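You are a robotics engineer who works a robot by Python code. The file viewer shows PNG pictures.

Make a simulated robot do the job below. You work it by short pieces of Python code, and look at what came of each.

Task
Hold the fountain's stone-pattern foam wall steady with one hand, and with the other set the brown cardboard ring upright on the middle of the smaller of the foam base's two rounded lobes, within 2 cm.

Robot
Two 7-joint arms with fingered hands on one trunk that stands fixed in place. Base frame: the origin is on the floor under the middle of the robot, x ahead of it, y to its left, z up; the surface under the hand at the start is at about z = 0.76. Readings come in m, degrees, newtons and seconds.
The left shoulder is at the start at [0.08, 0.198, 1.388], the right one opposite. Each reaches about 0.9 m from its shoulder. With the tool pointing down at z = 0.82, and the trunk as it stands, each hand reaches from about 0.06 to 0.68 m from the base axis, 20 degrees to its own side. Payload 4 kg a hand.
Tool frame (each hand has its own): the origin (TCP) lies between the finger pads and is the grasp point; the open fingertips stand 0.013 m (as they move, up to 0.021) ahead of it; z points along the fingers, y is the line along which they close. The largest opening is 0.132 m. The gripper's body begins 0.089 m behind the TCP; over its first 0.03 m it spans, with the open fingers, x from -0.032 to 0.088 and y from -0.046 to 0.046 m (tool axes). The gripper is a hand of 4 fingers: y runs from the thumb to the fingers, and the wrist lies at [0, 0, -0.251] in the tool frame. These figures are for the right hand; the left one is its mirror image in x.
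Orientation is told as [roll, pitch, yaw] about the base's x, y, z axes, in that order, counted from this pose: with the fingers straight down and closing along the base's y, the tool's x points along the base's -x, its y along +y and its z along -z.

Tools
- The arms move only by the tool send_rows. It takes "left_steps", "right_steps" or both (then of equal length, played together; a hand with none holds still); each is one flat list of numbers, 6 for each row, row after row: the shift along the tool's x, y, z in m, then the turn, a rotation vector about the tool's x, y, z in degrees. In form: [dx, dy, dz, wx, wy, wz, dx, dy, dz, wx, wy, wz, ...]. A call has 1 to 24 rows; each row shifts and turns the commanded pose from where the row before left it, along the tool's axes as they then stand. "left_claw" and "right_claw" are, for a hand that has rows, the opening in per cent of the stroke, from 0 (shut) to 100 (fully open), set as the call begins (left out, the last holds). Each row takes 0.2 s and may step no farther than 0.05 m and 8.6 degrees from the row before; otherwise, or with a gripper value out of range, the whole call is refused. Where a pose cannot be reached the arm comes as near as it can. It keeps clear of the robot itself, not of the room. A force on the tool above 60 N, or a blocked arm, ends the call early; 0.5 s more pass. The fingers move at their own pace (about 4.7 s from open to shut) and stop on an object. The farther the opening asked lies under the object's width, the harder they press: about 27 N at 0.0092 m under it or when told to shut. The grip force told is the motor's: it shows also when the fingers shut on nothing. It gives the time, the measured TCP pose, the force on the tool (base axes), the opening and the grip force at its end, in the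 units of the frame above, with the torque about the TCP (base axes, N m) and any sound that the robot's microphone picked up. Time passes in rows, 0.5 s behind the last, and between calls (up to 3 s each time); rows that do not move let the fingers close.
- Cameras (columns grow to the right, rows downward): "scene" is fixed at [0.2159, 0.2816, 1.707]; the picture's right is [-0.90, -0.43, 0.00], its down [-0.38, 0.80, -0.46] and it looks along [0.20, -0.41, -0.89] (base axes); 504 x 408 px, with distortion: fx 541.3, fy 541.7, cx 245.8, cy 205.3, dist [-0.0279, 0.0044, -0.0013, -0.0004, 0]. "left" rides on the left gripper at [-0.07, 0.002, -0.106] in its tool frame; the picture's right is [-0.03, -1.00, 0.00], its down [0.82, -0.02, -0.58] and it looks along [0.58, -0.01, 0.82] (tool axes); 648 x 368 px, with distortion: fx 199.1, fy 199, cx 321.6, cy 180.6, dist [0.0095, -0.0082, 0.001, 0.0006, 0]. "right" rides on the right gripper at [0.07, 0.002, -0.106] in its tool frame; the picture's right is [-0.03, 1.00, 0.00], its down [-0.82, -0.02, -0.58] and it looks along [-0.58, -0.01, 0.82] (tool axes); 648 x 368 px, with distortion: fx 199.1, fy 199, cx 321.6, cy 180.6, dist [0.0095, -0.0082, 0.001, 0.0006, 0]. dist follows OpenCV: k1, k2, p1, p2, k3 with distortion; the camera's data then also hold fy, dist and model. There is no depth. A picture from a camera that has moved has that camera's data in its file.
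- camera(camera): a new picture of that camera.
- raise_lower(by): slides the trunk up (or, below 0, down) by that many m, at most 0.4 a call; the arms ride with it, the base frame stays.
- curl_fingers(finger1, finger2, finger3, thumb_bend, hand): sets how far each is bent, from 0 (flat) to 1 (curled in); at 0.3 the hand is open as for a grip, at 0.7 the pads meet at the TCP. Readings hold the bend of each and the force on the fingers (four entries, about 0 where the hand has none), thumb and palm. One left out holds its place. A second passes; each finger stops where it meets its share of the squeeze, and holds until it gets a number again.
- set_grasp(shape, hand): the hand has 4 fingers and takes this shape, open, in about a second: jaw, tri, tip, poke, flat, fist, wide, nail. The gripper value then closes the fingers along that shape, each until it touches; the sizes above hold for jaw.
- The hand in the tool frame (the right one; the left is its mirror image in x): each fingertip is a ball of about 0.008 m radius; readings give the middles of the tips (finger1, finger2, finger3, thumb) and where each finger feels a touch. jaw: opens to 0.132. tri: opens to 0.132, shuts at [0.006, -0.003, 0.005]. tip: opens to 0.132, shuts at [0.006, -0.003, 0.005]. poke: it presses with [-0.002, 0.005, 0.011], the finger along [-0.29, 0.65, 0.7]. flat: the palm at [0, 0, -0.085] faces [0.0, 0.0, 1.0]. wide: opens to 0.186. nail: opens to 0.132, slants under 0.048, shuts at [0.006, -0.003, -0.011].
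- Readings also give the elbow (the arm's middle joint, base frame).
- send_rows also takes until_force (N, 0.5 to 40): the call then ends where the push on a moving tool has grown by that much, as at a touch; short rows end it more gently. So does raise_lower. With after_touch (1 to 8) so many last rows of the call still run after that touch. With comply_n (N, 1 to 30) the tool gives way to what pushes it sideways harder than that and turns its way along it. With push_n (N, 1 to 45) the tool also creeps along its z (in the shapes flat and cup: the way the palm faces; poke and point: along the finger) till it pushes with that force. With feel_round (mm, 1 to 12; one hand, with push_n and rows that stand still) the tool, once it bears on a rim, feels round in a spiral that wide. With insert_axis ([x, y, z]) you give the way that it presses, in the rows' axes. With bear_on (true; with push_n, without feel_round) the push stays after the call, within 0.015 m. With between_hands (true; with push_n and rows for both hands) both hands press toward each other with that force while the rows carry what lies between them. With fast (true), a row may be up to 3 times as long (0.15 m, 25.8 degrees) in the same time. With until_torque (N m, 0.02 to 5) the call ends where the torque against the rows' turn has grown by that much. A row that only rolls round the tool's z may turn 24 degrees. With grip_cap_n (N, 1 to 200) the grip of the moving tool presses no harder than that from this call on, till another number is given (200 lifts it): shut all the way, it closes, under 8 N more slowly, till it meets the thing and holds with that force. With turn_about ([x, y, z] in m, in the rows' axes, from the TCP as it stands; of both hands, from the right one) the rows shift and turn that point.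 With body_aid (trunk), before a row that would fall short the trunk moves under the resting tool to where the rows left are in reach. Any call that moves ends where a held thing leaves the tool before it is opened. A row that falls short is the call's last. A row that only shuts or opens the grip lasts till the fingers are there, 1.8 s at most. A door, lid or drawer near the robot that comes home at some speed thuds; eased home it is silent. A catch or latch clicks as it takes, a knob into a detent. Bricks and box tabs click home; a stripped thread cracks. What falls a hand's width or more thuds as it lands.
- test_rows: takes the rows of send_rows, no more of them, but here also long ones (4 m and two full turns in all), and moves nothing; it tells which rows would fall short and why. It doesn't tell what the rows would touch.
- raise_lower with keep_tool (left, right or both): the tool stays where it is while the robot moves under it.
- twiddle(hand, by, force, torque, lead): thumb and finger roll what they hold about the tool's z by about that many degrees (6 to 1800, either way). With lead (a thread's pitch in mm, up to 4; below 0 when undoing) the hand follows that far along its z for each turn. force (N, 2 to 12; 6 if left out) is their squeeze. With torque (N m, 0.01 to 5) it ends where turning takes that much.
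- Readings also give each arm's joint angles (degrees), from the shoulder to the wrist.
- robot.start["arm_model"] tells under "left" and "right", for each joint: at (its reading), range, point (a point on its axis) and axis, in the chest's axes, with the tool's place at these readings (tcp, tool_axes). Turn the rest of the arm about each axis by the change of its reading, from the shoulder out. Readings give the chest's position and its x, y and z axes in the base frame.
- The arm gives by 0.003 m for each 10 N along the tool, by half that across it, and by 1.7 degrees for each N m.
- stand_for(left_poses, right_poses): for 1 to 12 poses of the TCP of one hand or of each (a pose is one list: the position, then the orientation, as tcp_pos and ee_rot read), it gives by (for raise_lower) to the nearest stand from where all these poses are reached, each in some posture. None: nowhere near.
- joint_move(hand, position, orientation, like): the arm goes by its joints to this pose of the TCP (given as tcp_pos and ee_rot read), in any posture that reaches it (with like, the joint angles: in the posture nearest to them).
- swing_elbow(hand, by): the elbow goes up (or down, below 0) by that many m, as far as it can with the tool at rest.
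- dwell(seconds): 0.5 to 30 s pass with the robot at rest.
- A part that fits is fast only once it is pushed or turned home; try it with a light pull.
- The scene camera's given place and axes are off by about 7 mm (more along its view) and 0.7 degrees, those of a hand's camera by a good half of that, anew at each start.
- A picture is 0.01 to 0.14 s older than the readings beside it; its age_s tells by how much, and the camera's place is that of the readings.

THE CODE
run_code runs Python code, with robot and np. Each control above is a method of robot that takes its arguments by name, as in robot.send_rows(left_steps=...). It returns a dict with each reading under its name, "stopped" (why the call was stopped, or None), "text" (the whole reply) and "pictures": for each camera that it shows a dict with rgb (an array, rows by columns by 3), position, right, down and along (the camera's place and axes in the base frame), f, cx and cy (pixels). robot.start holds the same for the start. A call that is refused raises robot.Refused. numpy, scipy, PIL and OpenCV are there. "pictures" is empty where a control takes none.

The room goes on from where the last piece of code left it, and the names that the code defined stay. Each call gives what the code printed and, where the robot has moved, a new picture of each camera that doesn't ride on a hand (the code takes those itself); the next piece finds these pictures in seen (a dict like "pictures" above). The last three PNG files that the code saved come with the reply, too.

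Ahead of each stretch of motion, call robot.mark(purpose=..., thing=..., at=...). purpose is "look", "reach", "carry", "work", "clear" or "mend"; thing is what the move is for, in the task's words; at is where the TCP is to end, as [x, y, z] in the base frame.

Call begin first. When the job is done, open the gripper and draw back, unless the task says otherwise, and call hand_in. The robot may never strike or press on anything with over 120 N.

Request:
begin()

```text
The code runs in /workdir/runs/start0.
time_s: 0.0
left_tcp_pos: [0.317, 0.3661, 0.9904]
left_ee_rot: [0.1, 0.0, 0.0]
left_ft_force: [0.2, 0.0, -0.6]
left_torque: [-0.01, -0.01, 0.0]
left_grip_width: 0.1321
left_grasp_force: 0.1
left_shape: jaw
left_bend: [0.3, 0.3, 0.3, 0.3]
left_finger forces: [0.0, 0.0, 0.0, 0.0, 0.0, 0.0]
left_fingertips: [[-0.0171, 0.0744, 0.0048], [0.0177, 0.0741, 0.0052], [0.0182, -0.0739, 0.0051], [-0.0181, -0.0744, 0.0051]]
left_joint angles: [35.4, -41.6, 71.4, 87.6, 107.9, 161.7, 162.5]
left_elbow: [0.078, 0.2005, 1.1339]
right_tcp_pos: [0.33, -0.2051, 1.0491]
right_ee_rot: [0.0, 0.0, 0.0]
right_ft_force: [-0.3, -0.4, 0.6]
right_torque: [-0.02, 0.01, 0.03]
right_grip_width: 0.1318
right_grasp_force: 0.0
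right_shape: jaw
right_bend: [0.3, 0.3, 0.3, 0.3]
right_finger forces: [0.0, 0.0, 0.0, 0.0, 0.1, 0.1]
right_fingertips: [[0.0183, 0.0741, 0.0046], [-0.0176, 0.0744, 0.0053], [-0.0184, -0.0736, 0.0055], [0.0184, -0.0739, 0.0052]]
right_joint angles: [1.5, -65.0, 95.1, 87.9, 105.8, 163.9, 14.3]
right_elbow: [0.0434, -0.1983, 1.1897]
trunk travel left (down, up): [-0.797, 0.043]
chest position: [0.0009, 0.0013, 1.3872]
chest axes: [[1.0, -0.0002, -0.0007], [0.0002, 1.0, -0.0002], [0.0007, 0.0002, 1.0]]
at 0 s; pictures: scene
```

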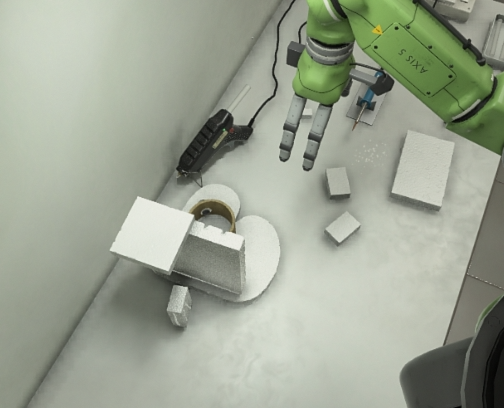

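```python
from PIL import Image
import cv2
print(robot.start.keys())
pics={}
for c in ['scene','left','right']:
    r=robot.camera(camera=c)
    p=r['pictures'][c]
    pics[c]=p
    print(c,{k:v for k,v in p.items() if k!='rgb'})
    im=Image.fromarray(p['rgb'])
    if c=='scene':
        im.crop((90,160,330,350)).resize((1440,1140),Image.BICUBIC).save('scene.png')
    else:
        im.resize((im.width*2,im.height*2),Image.BICUBIC).save(c+'.png')
print(robot.start['arm_model'])
```

```text
dict_keys(['stopped', 'text', 'time_s', 'left_tcp_pos', 'left_ee_rot', 'left_ft_force', 'left_torque', 'left_grip_width', 'left_grasp_force', 'left_shape', 'left_bend', 'left_finger forces', 'left_fingertips', 'left_joint angles', 'left_elbow', 'right_tcp_pos', 'right_ee_rot', 'right_ft_force', 'right_torque', 'right_grip_width', 'right_grasp_force', 'right_shape', 'right_bend', 'right_finger forces', 'right_fingertips', 'right_joint angles', 'right_elbow', 'trunk travel left (down, up)', 'chest position', 'chest axes', 'pictures', 'arm_model'])
scene {'position': array([0.2159, 0.2816, 1.707 ]), 'right': array([-0.9014, -0.433 ,  0.    ]), 'down': array([-0.3846,  0.8006, -0.4594]), 'along': array([ 0.1989, -0.4141, -0.8882]), 'f': 541.3, 'cx': 245.8, 'cy': 205.3, 'fy': 541.7, 'dist': array([-0.0279,  0.0044, -0.0013, -0.0004,  0.    ]), 'model': 'radial', 'age_s': 0.073}
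left {'position': array([0.3859, 0.3662, 1.0972]), 'right': array([ 2.400e-02, -9.997e-01, -3.000e-04]), 'down': array([-0.8157, -0.0198,  0.5781]), 'along': array([-0.5779, -0.0136, -0.816 ]), 'f': 199.1, 'cx': 321.6, 'cy': 180.6, 'fy': 199.0, 'dist': array([ 0.0095, -0.0082,  0.001 ,  0.0006,  0.    ]), 'model': 'radial', 'age_s': 0.019}
right {'position': array([ 0.2605, -0.2022,  1.1561]), 'right': array([2.500e-02, 9.997e-01, 2.000e-04]), 'down': array([ 0.816 , -0.0205,  0.5777]), 'along': array([ 0.5775, -0.0142, -0.8162]), 'f': 199.1, 'cx': 321.6, 'cy': 180.6, 'fy': 199.0, 'dist': array([ 0.0095, -0.0082,  0.001 ,  0.0006,  0.    ]), 'model': 'radial', 'age_s': 0.039}
{'left': {'at': [35.37, -41.57, 71.43, 87.63, 107.88, 161.66, 162.52], 'range': [[-107.0, 107.0], [-66.0, 124.0], [-26.0, 95.0], [2.0, 147.0], [-164.0, 164.0], [-164.0, 164.0], [-172.0, 172.0]], 'point': [[0.079, 0.1972, 0.1003], [0.0791, 0.1972, 0.0002], [-0.0117, 0.1327, -0.1255], [0.082, 0.1992, -0.2531], [0.1662, 0.259, -0.2399], [0.3162, 0.3655, -0.144], [0.3163, 0.3655, -0.214]], 'axis': [[-0.0007, -0.0002, 1.0], [0.5788, -0.8155, 0.0002], [0.5788, -0.8155, 0.0002], [0.5788, -0.8155, 0.0002], [-0.723, -0.5133, -0.4623], [-0.8263, -0.2603, 0.4994], [-0.0008, -0.0004, 1.0]], 'slides': [False, False, False, False, False, False, False], 'tcp': [0.3164, 0.3656, -0.3953], 'tool_axes': [[-1.0, 0.0, -0.0008], [0.0, 1.0, 0.0004], [0.0008, 0.0004, -1.0]]}, 'right': {'at': [1.54, -64.95, 95.11, 87.94, 105.83, 163.87, 14.3], 'range': [[-107.0, 107.0], [-66.0, 124.0], [-26.0, 95.0], [2.0, 147.0], [-164.0, 164.0], [-164.0, 164.0], [-172.0, 172.0]], 'point': [[0.079, -0.1979, 0.1002], [0.0791, -0.1979, 0.0001], [-0.073, -0.1937, -0.0711], [0.0426, -0.1968, -0.1981], [0.1457, -0.1996, -0.1838], [0.3285, -0.2046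, -0.0859], [0.3287, -0.2045, -0.1559]], 'axis': [[0.0007, 0.0002, -1.0], [-0.0269, -0.9996, -0.0003], [-0.0269, -0.9996, -0.0003], [-0.0269, -0.9996, -0.0003], [0.8815, -0.0239, 0.4717], [0.84, 0.2138, -0.4986], [0.0018, 0.0004, -1.0]], 'slides': [False, False, False, False, False, False, False], 'tcp': [0.329, -0.2045, -0.3373], 'tool_axes': [[-1.0, 0.0004, -0.0017], [0.0004, 1.0, 0.0004], [0.0018, 0.0004, -1.0]]}}
at 0 s; pictures: scene.png, left.png, right.png
```

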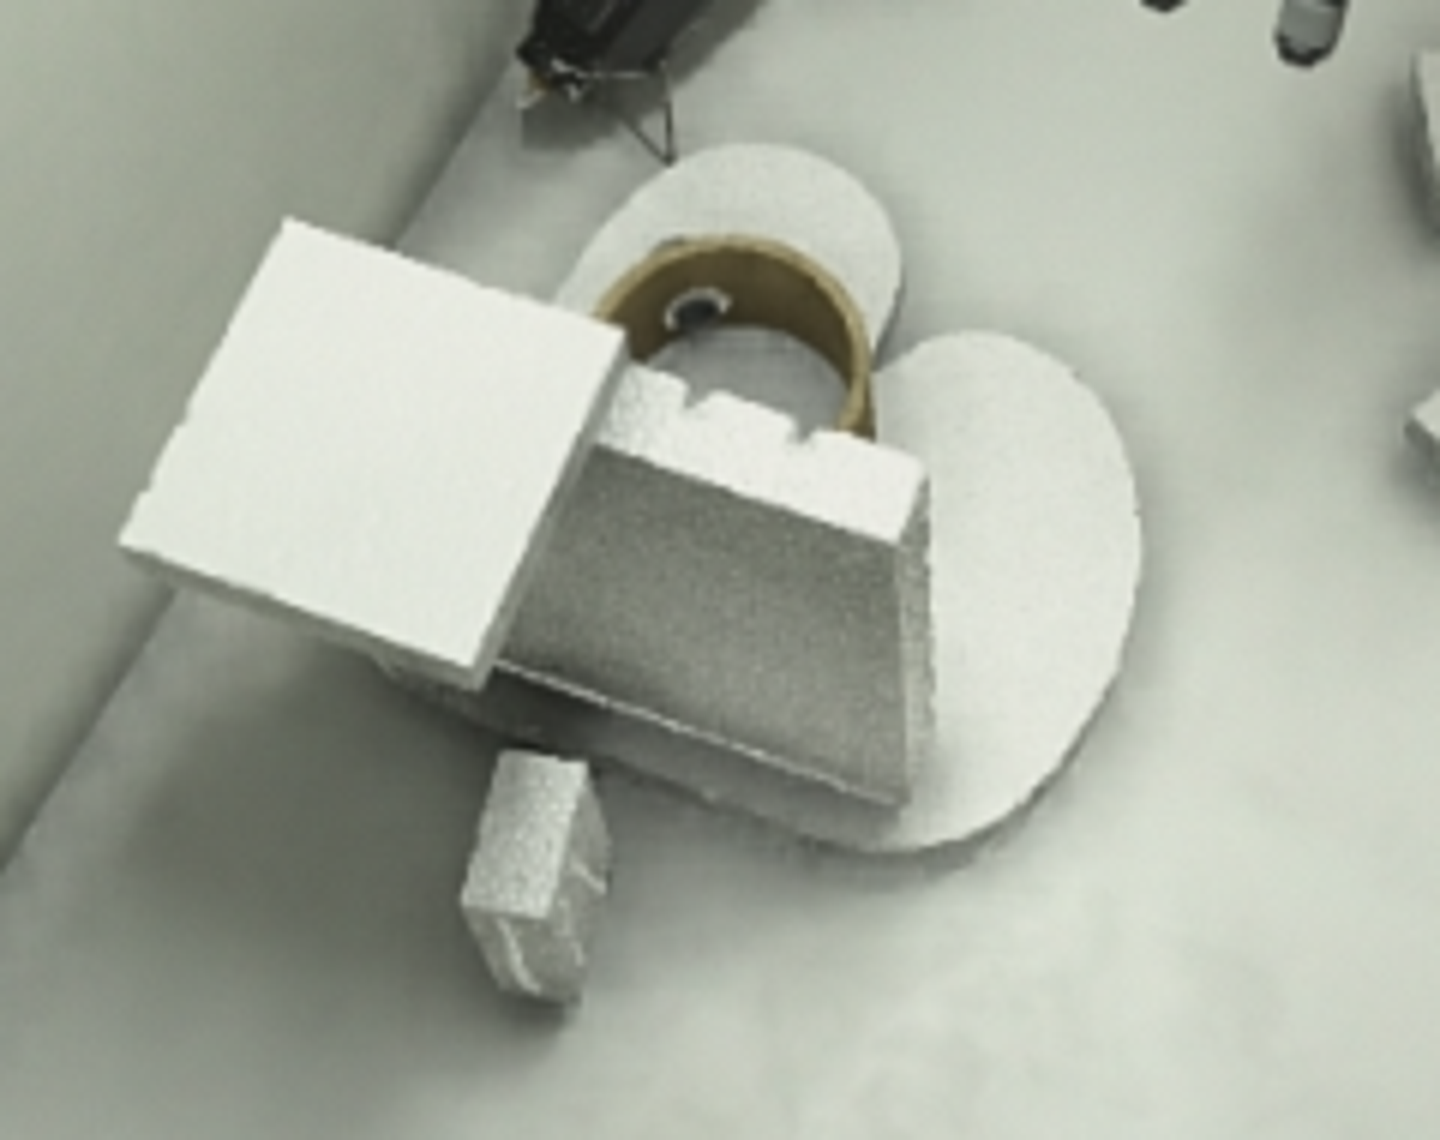

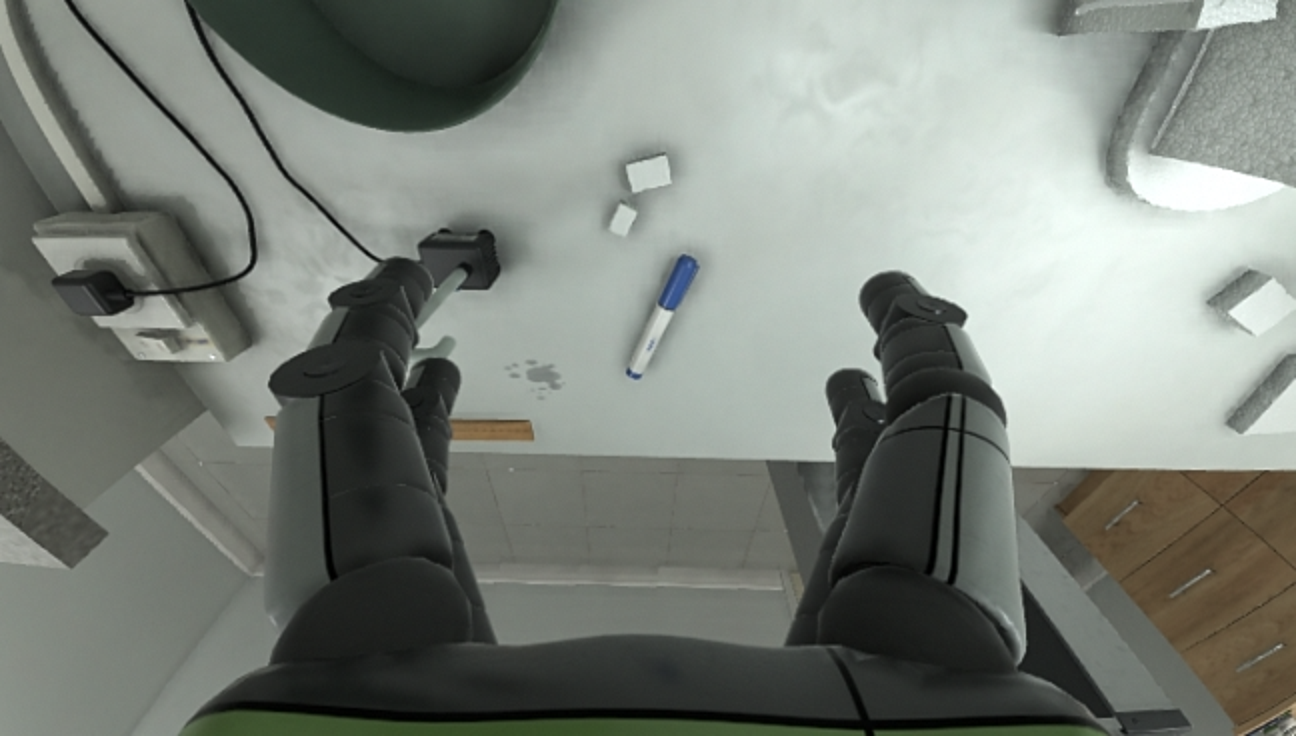

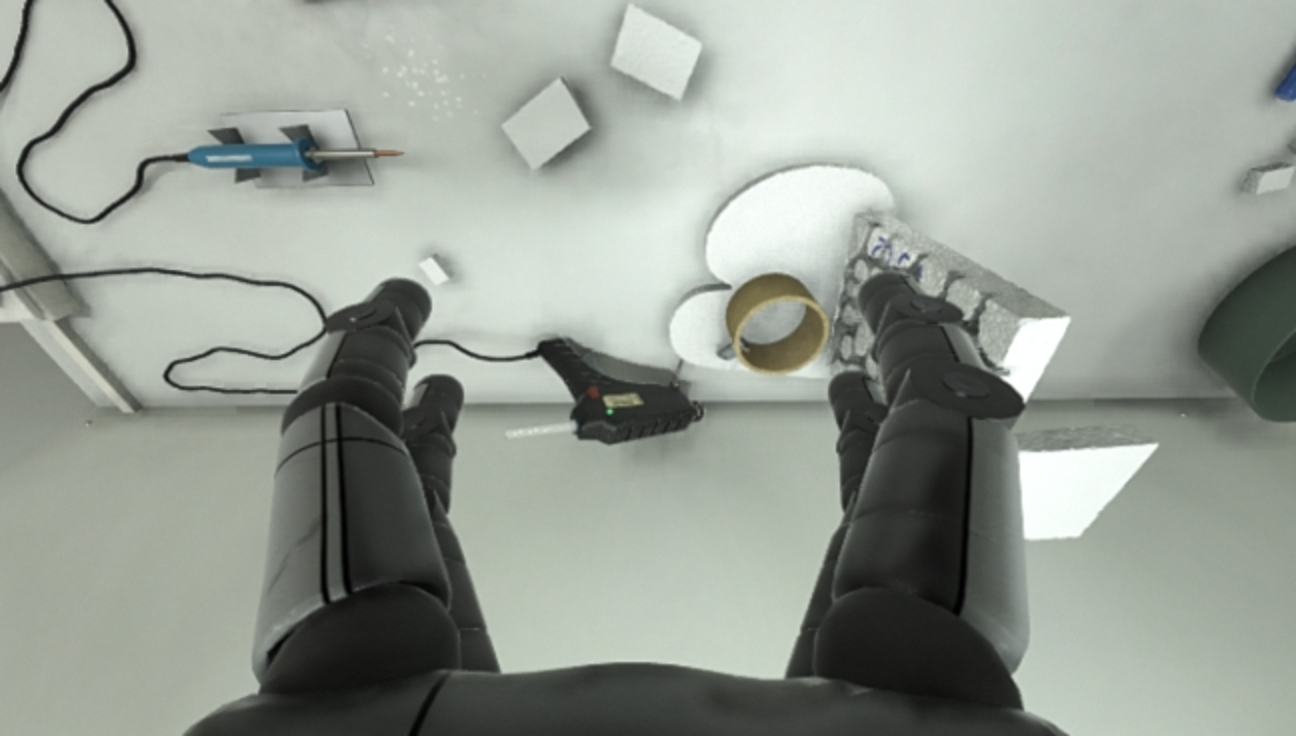

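```python
from scipy.spatial.transform import Rotation as Rot
def K(p): return np.array([[p['f'],0,p['cx']],[0,p['fy'],p['cy']],[0,0,1]])
def Rc(p): return np.array([p['right'],p['down'],p['along']])
def ray(p,u,v):
    n=cv2.undistortPoints(np.array([[[u,v]]],float),K(p),np.array(p['dist']))[0,0]
    d=Rc(p).T@np.array([n[0],n[1],1]); return d/np.linalg.norm(d)
def onz(p,u,v,z):
    d=ray(p,u,v); o=np.array(p['position']); return o+d*(z-o[2])/d[2]
def proj(p,X):
    X=np.atleast_2d(np.array(X,float)); Xc=(X-p['position'])@Rc(p).T
    uv,_=cv2.projectPoints(Xc,np.zeros(3),np.zeros(3),K(p),np.array(p['dist'])); return uv[:,0]
def tri(*obs):
    A=np.zeros((3,3));b=np.zeros(3);L=[]
    for p,u,v in obs:
        d=ray(p,u,v);o=np.array(p['position']);M=np.eye(3)-np.outer(d,d);A+=M;b+=M@o;L.append((M,o))
    X=np.linalg.solve(A,b); return X,[round(float(np.linalg.norm(M@(X-o))),4) for M,o in L]
def crop(p,box,s,name,pts=None,grid=10,gamma=1):
    x0,y0,x1,y1=box
    a=p['rgb'][y0:y1,x0:x1]
    if gamma!=1: a=(255*(a/255.)**gamma).astype(np.uint8)
    a=cv2.resize(a,None,fx=s,fy=s,interpolation=cv2.INTER_CUBIC).copy()
    f=lambda u,v:(int(round((u-x0+.5)*s-.5)),int(round((v-y0+.5)*s-.5)))
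    if grid:
        for u in range((x0//grid+1)*grid,x1,grid):
            cv2.line(a,(f(u,0)[0],0),(f(u,0)[0],10),(255,0,0),1); cv2.putText(a,str(u),(f(u,0)[0]-12,22),0,.4,(255,0,0))
            for v in range((y0//grid+1)*grid,y1,grid): cv2.circle(a,f(u,v),1,(255,0,0),-1)
        for v in range((y0//grid+1)*grid,y1,grid):
            cv2.line(a,(0,f(0,v)[1]),(10,f(0,v)[1]),(255,0,0),1); cv2.putText(a,str(v),(12,f(0,v)[1]+4),0,.4,(255,0,0))
    if pts is not None:
        for q in pts: cv2.circle(a,f(q[0],q[1]),2,(0,0,255),-1)
    Image.fromarray(a).save(name)
P0=dict(pics)
crop(P0['right'],(320,70,600,280),5,'a.png',grid=20)
crop(P0['left'],(500,0,648,130),8,'b.png')
crop(P0['scene'],(100,170,300,340),7,'c.png',gamma=1.5)
```

```text
at 0 s; pictures: a.png, b.png, c.png
```

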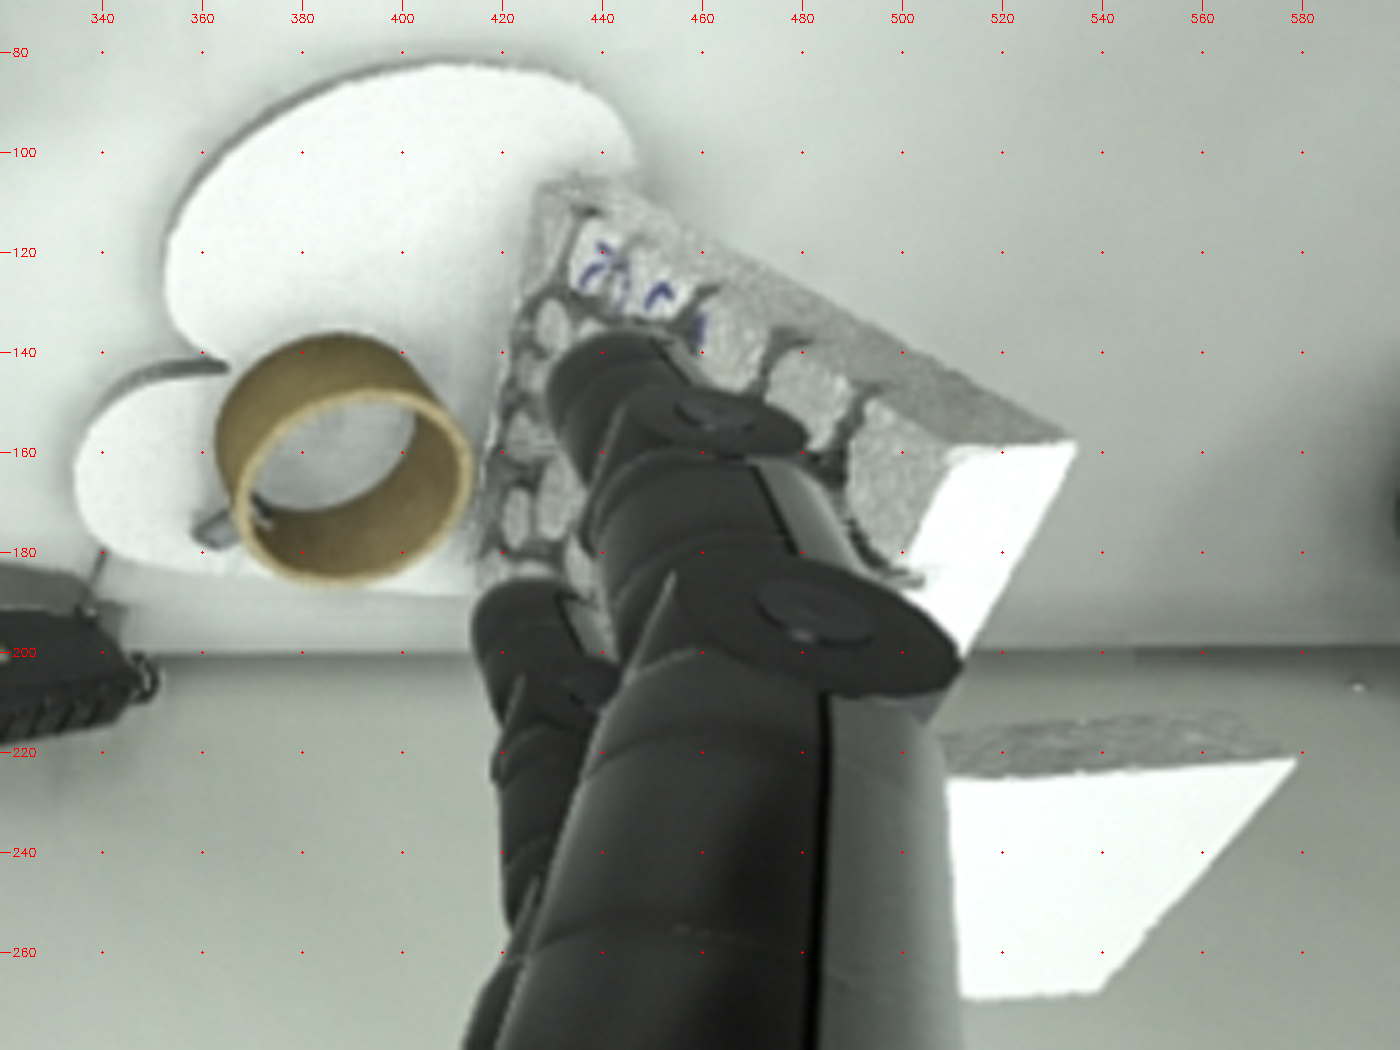

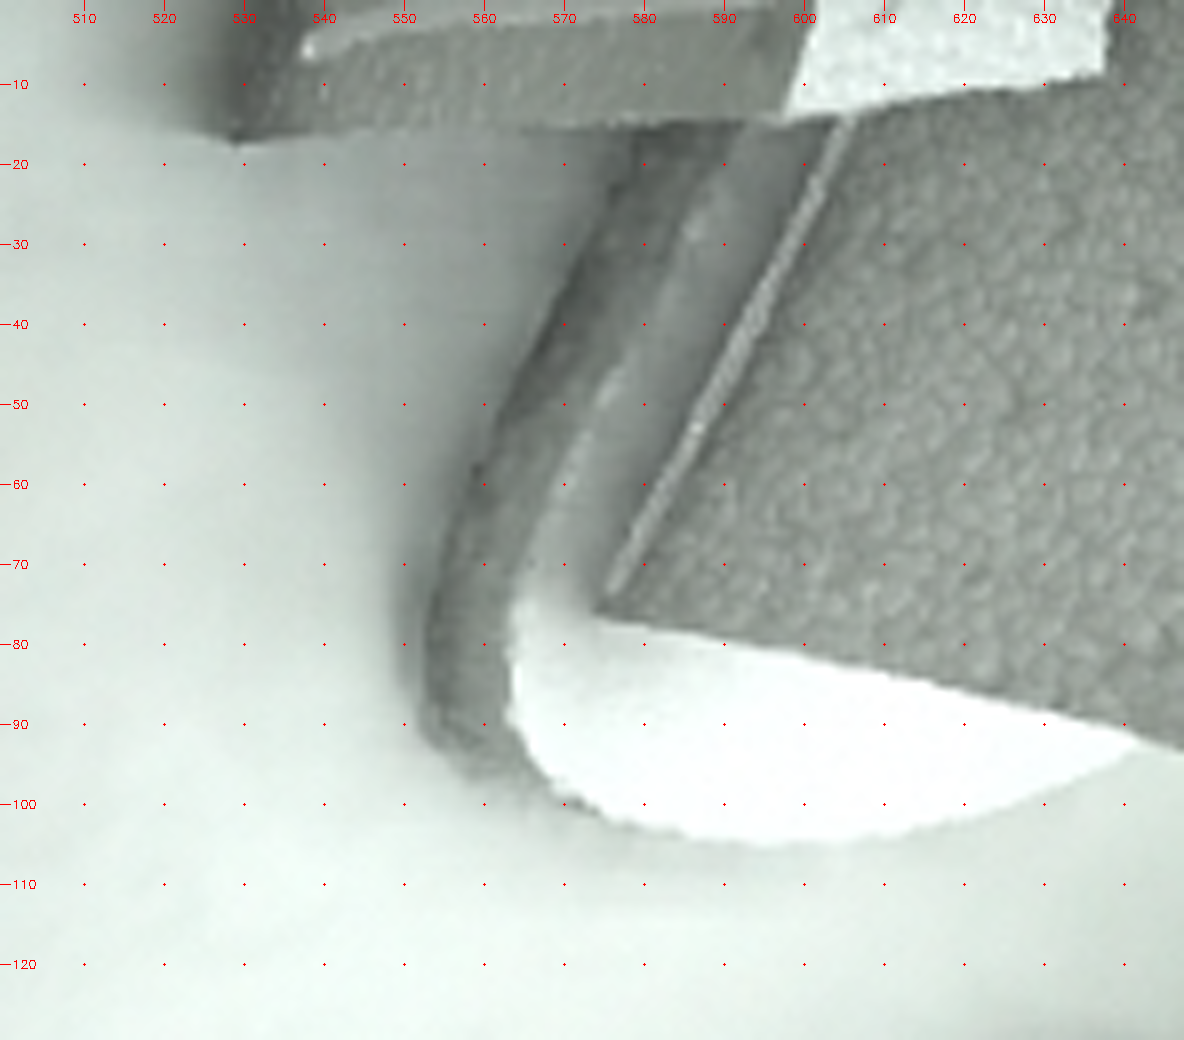

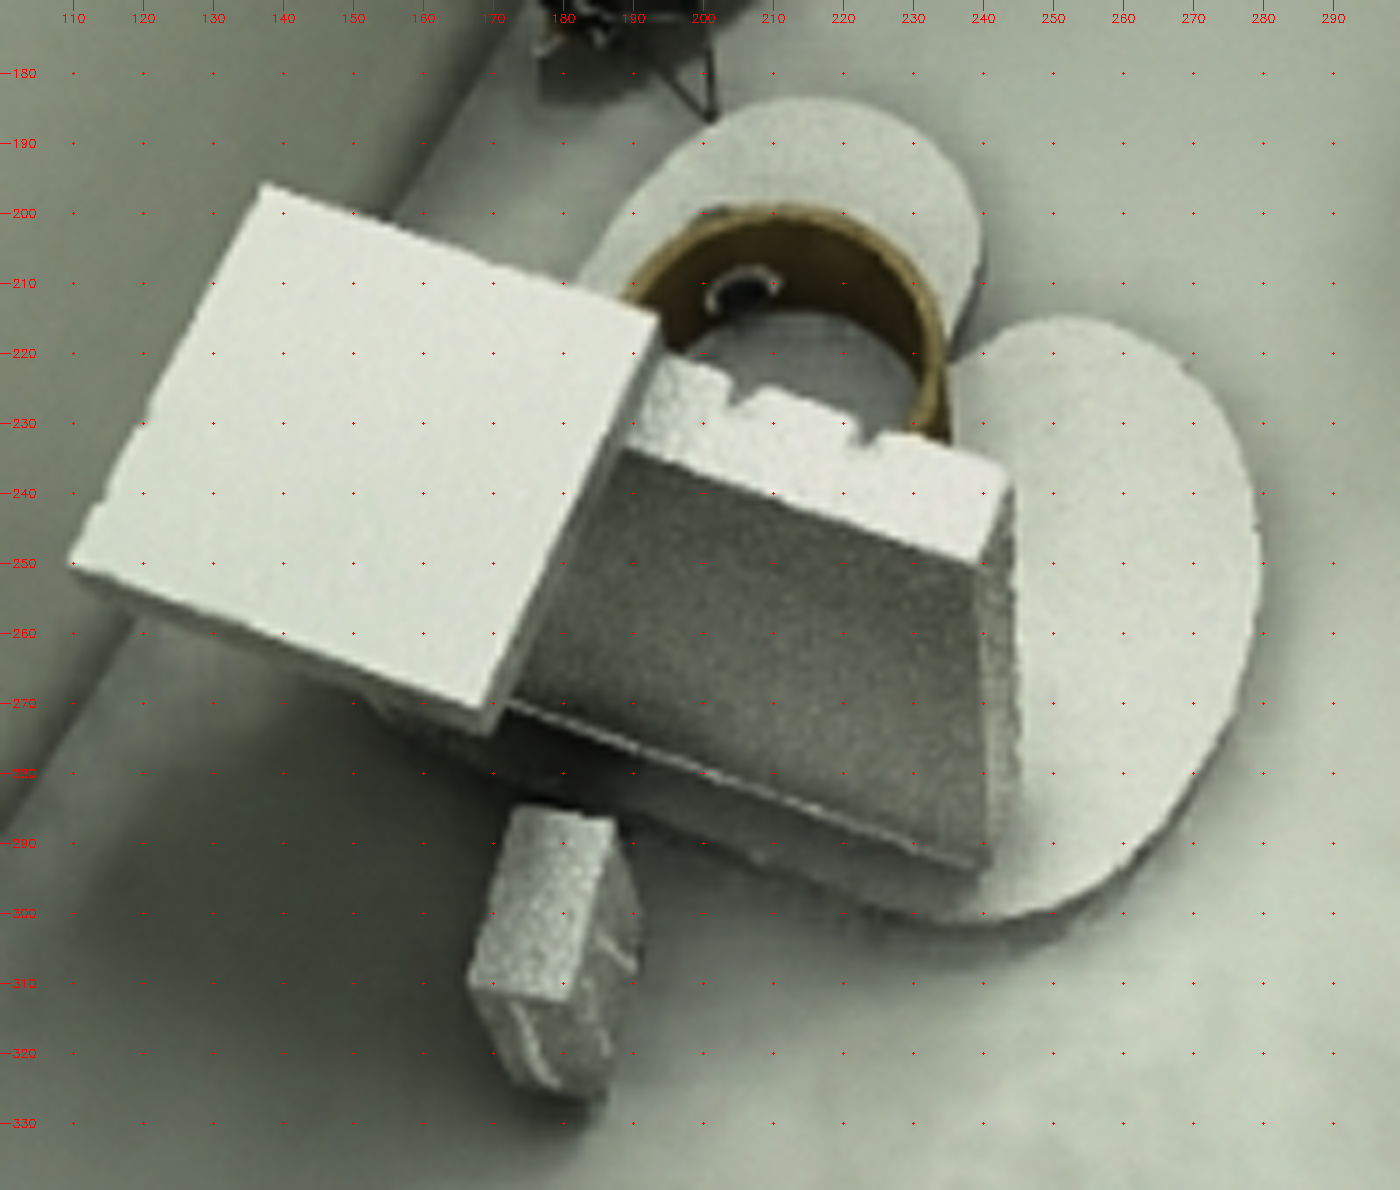

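```python
S,Rr,L=P0['scene'],P0['right'],P0['left']
np.set_printoptions(precision=4,suppress=True)
for n,o in dict(wall_top_back=[(S,239,250),(Rr,535,157.5)],wall_top_front=[(S,243.5,236.5),(Rr,510,159)],roof_near_back=[(S,167.7,270.7),(Rr,579,221)],roof_far_back=[(S,109,250),(Rr,539,267.5)],notch=[(S,235,221.5),(Rr,365.5,144)],wall_bot=[(S,240,293.5),(L,573.5,76.5)],tip=[(S,353,130),(Rr,201,76.5)],hole=[(S,205.5,211),(Rr,371.5,172)]).items():
    print(n,*tri(*o))
def ortho(p,z,xr=(0.25,0.65),yr=(-0.25,0.15),res=0.0005):
    xs=np.arange(xr[1],xr[0],-res); ys=np.arange(yr[1],yr[0],-res)
    X,Y=np.meshgrid(xs,ys,indexing='ij')
    uv=proj(p,np.stack([X.ravel(),Y.ravel(),np.full(X.size,z)],1)).reshape(*X.shape,2).astype(np.float32)
    a=cv2.remap(p['rgb'],uv[...,0],uv[...,1],cv2.INTER_CUBIC).copy()
    for x in np.arange(np.ceil(xr[0]/.02)*.02,xr[1],.02):
        cv2.putText(a,'%.2f'%x,(0,int((xr[1]-x)/res)+4),0,.35,(255,0,0))
        for y in np.arange(np.ceil(yr[0]/.02)*.02,yr[1],.02):
            cv2.circle(a,(int(round((yr[1]-y)/res)),int(round((xr[1]-x)/res))),1,(255,0,0),-1)
    for y in np.arange(np.ceil(yr[0]/.04)*.04,yr[1],.04): cv2.putText(a,'%.2f'%y,(int((yr[1]-y)/res)-14,10),0,.35,(255,0,0))
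    return a
Image.fromarray(np.hstack([ortho(S,0.78),ortho(Rr,0.78)])).save('a.png')
crop(S,(290,90,470,260),6,'b.png')
crop(Rr,(160,0,380,160),6,'c.png')
```

```text
wall_top_back [0.3596 0.0109 0.9779] [0.0032, 0.0032]
wall_top_front [ 0.3626 -0.0118  0.9762] [0.0025, 0.0025]
roof_near_back [0.4322 0.0883 0.997 ] [0.0038, 0.0038]
roof_far_back [0.5233 0.0964 0.9973] [0.0047, 0.0047]
notch [ 0.433  -0.1145  0.7766] [0.0054, 0.0054]
wall_bot [0.3547 0.0161 0.7902] [0.0, 0.0]
tip [ 0.3018 -0.4029  0.7856] [0.0036, 0.0036]
hole [ 0.4866 -0.1005  0.8006] [0.0052, 0.0052]
at 0 s; pictures: a.png, b.png, c.png
```

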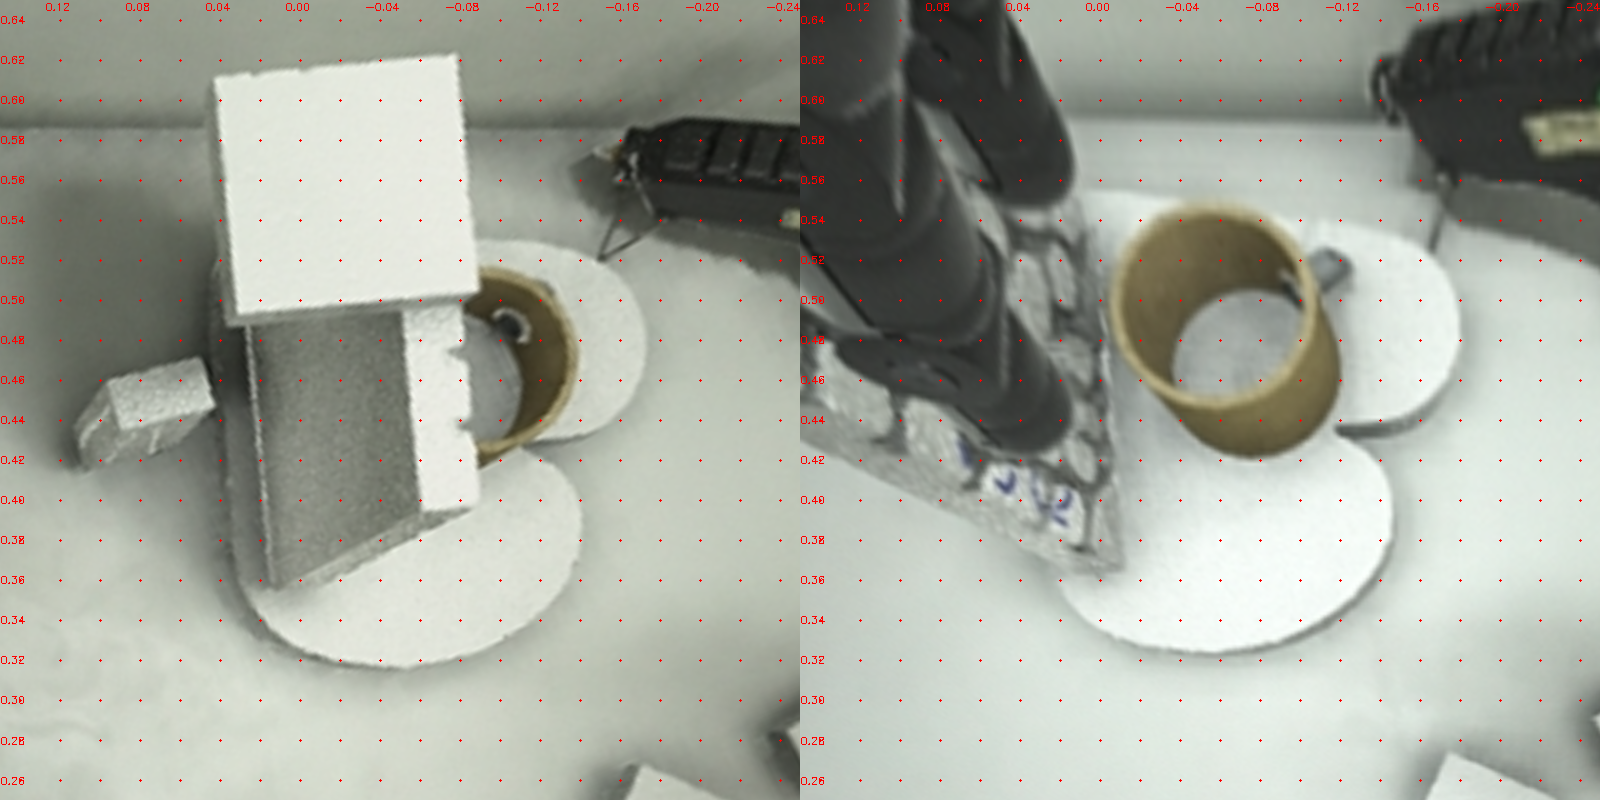

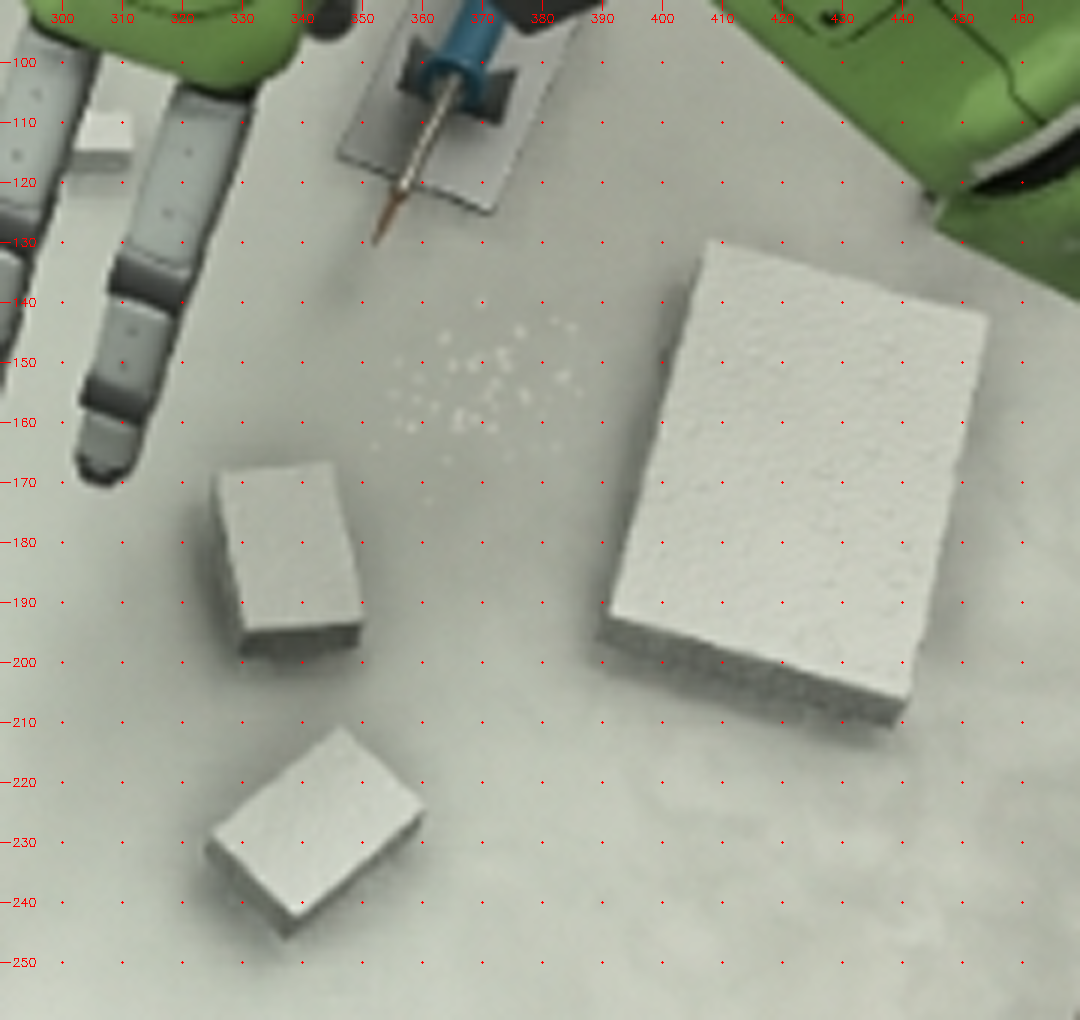

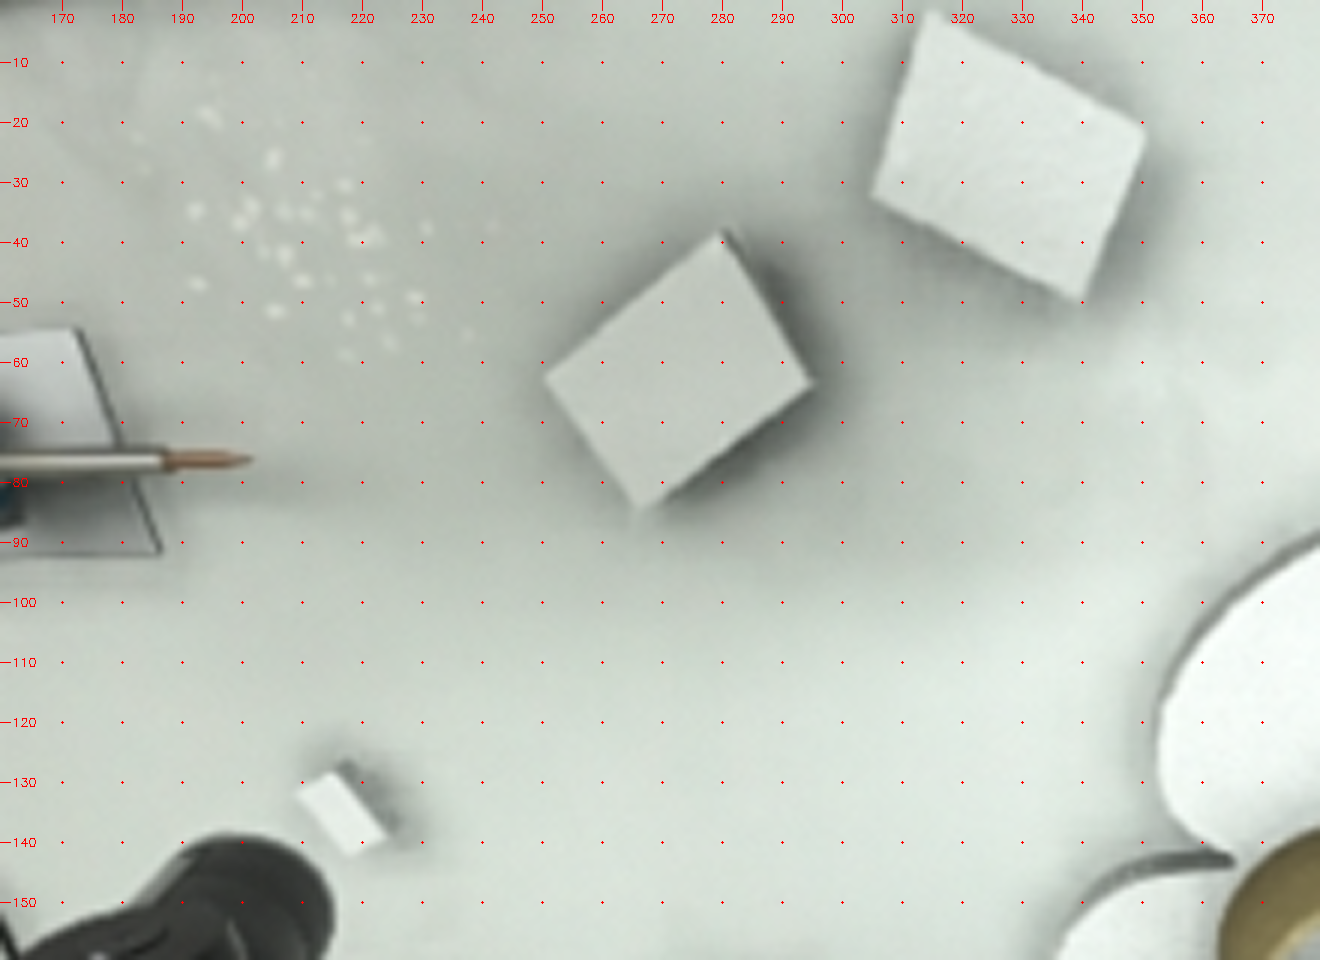

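```python
R0=np.diag([-1.,1,-1])
def Rtool(rpy): return Rot.from_euler('xyz',rpy,degrees=True).as_matrix()@R0
def rpy_of(R): return Rot.from_matrix(R@R0.T).as_euler('xyz',degrees=True)
st=robot.start
def tips(r,h): return np.array(r[h+'_tcp_pos'])+np.array(r[h+'_fingertips'])@Rtool(r[h+'_ee_rot']).T
T=tips(st,'right'); print(T, proj(S,T), proj(Rr,T))
crop(S,(260,110,340,190),12,'a.png',pts=proj(S,T))
crop(Rr,(150,120,500,250),4,'b.png',pts=proj(Rr,T))
crop(L,(150,110,500,250),4,'c.png',pts=proj(L,tips(st,'left')))
```

```text
[[ 0.3117 -0.131   1.0445]
 [ 0.3476 -0.1307  1.0438]
 [ 0.3484 -0.2787  1.0436]
 [ 0.3116 -0.279   1.0439]] [[309.9574 161.5852]
 [286.9789 152.8773]
 [324.3234  80.9656]
 [346.4151  88.7558]] [[442.5306 140.3968]
 [425.9276 187.3538]
 [218.5132 192.1719]
 [198.404  145.5387]]
at 0 s; pictures: a.png, b.png, c.png
```

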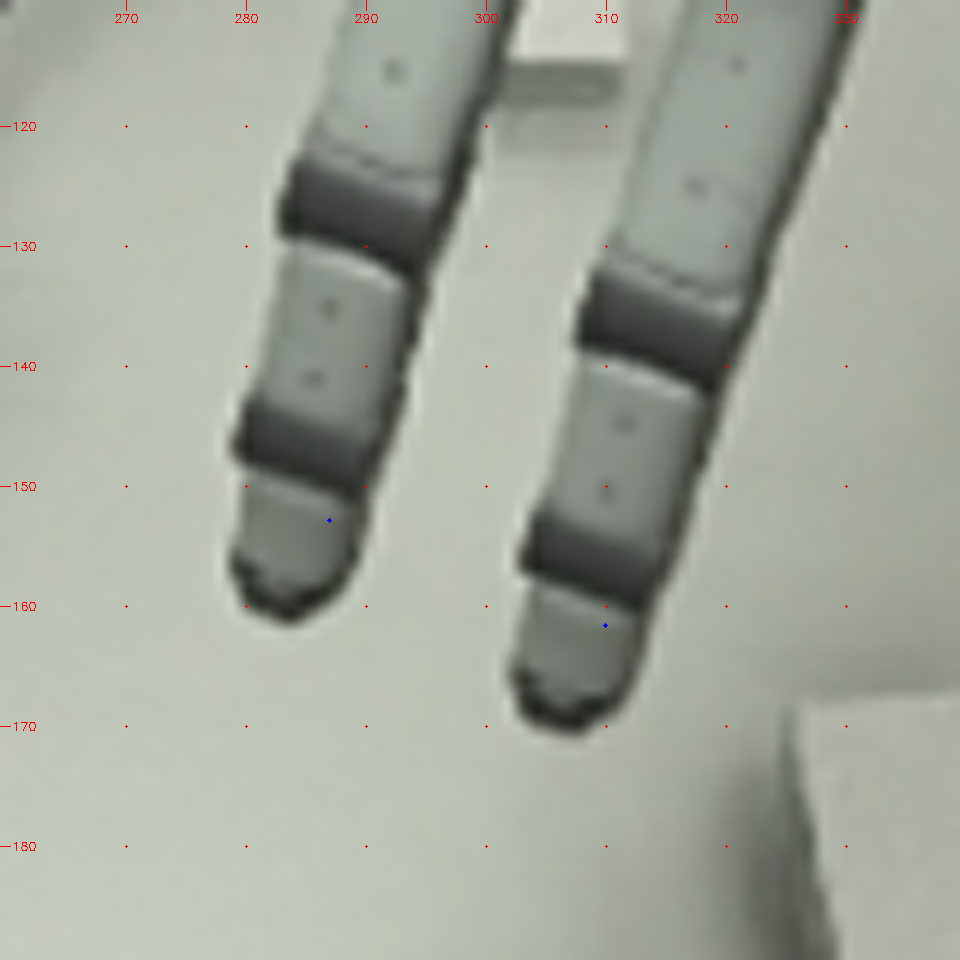

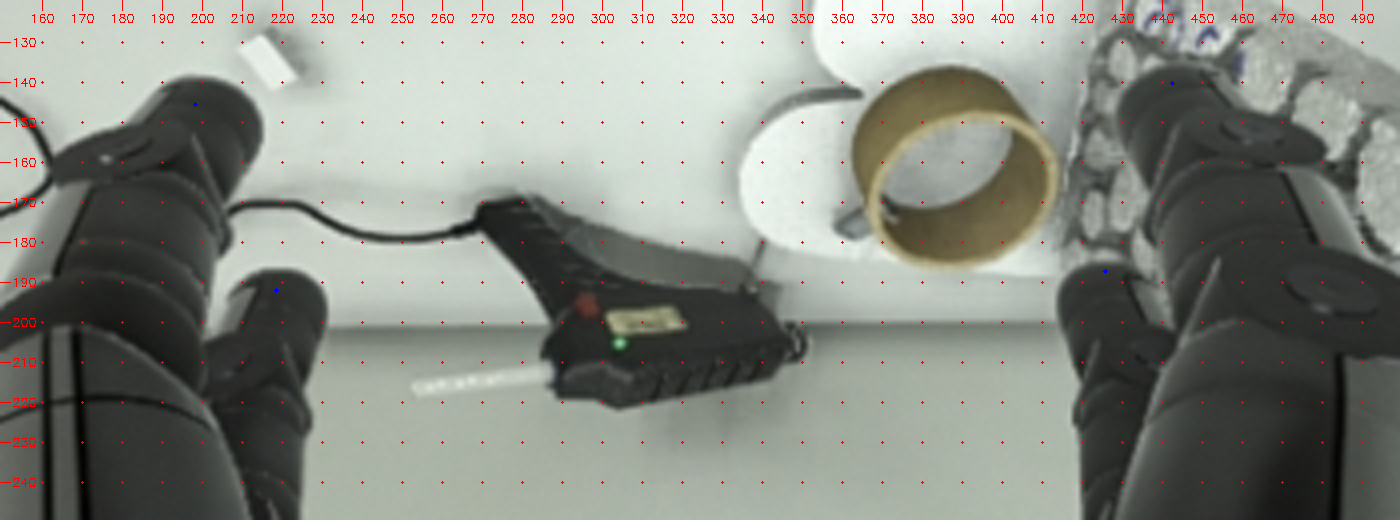

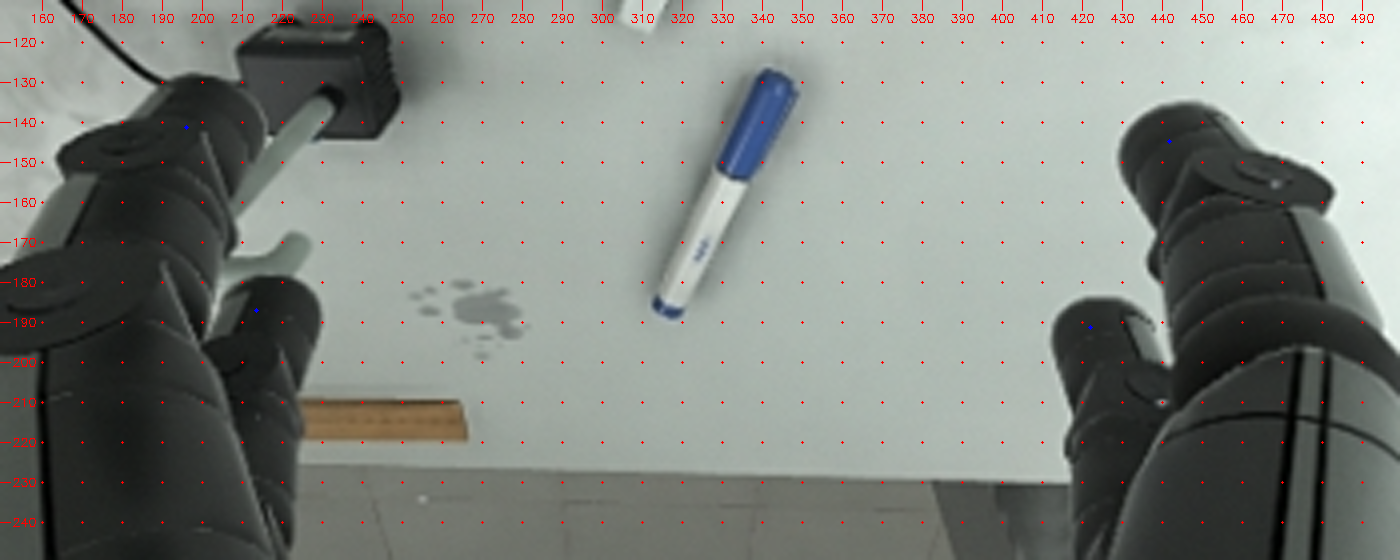

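```python
from scipy.optimize import least_squares
def adj(p,x):  # x: dpos (camera axes), drot (camera axes, rad)
    q=dict(p); R=Rc(p); q['position']=np.array(p['position'])+R.T@x[:3]
    Rn=(R.T@Rot.from_rotvec(x[3:6]).as_matrix()).T
    q['right'],q['down'],q['along']=Rn; return q
corr={
'wall_top_back':[('S',239,250),('R',535,157.5)],
'wall_top_front':[('S',243.5,236.5),('R',510,159)],
'roof_near_back':[('S',167.7,270.7),('R',579,221)],
'roof_far_back':[('S',109,250),('R',539,267.5)],
'notch':[('S',235,221.5),('R',365.5,144)],
'wall_bot':[('S',240,293.8),('L',573.5,76.5)],
'tip':[('S',352,130.3),('R',201.7,76.3)],
'b1':[('S',325.8,168.3),('R',266.3,84.7)],'b2':[('S',344.8,166.8),('R',250.2,62.5)],'b3':[('S',350,193),('R',279.8,38)],'b4':[('S',330.3,194.7),('R',295,63.7)],
'c1':[('S',346.3,210.7),('R',305,32.3)],'c2':[('S',360.5,224),('R',314.3,1)],'c3':[('S',338.8,242.3),('R',350.7,21.3)],'c4':[('S',324.7,228.7),('R',340,50)],
'pl1':[('S',346,115.7),('R',186.5,91.7)],'pl2':[('S',371.5,125),('R',172.5,54.5)],
}
crop(L,(570,110,648,230),9,'a.png')
```

```text
at 0 s; pictures: a.png
```

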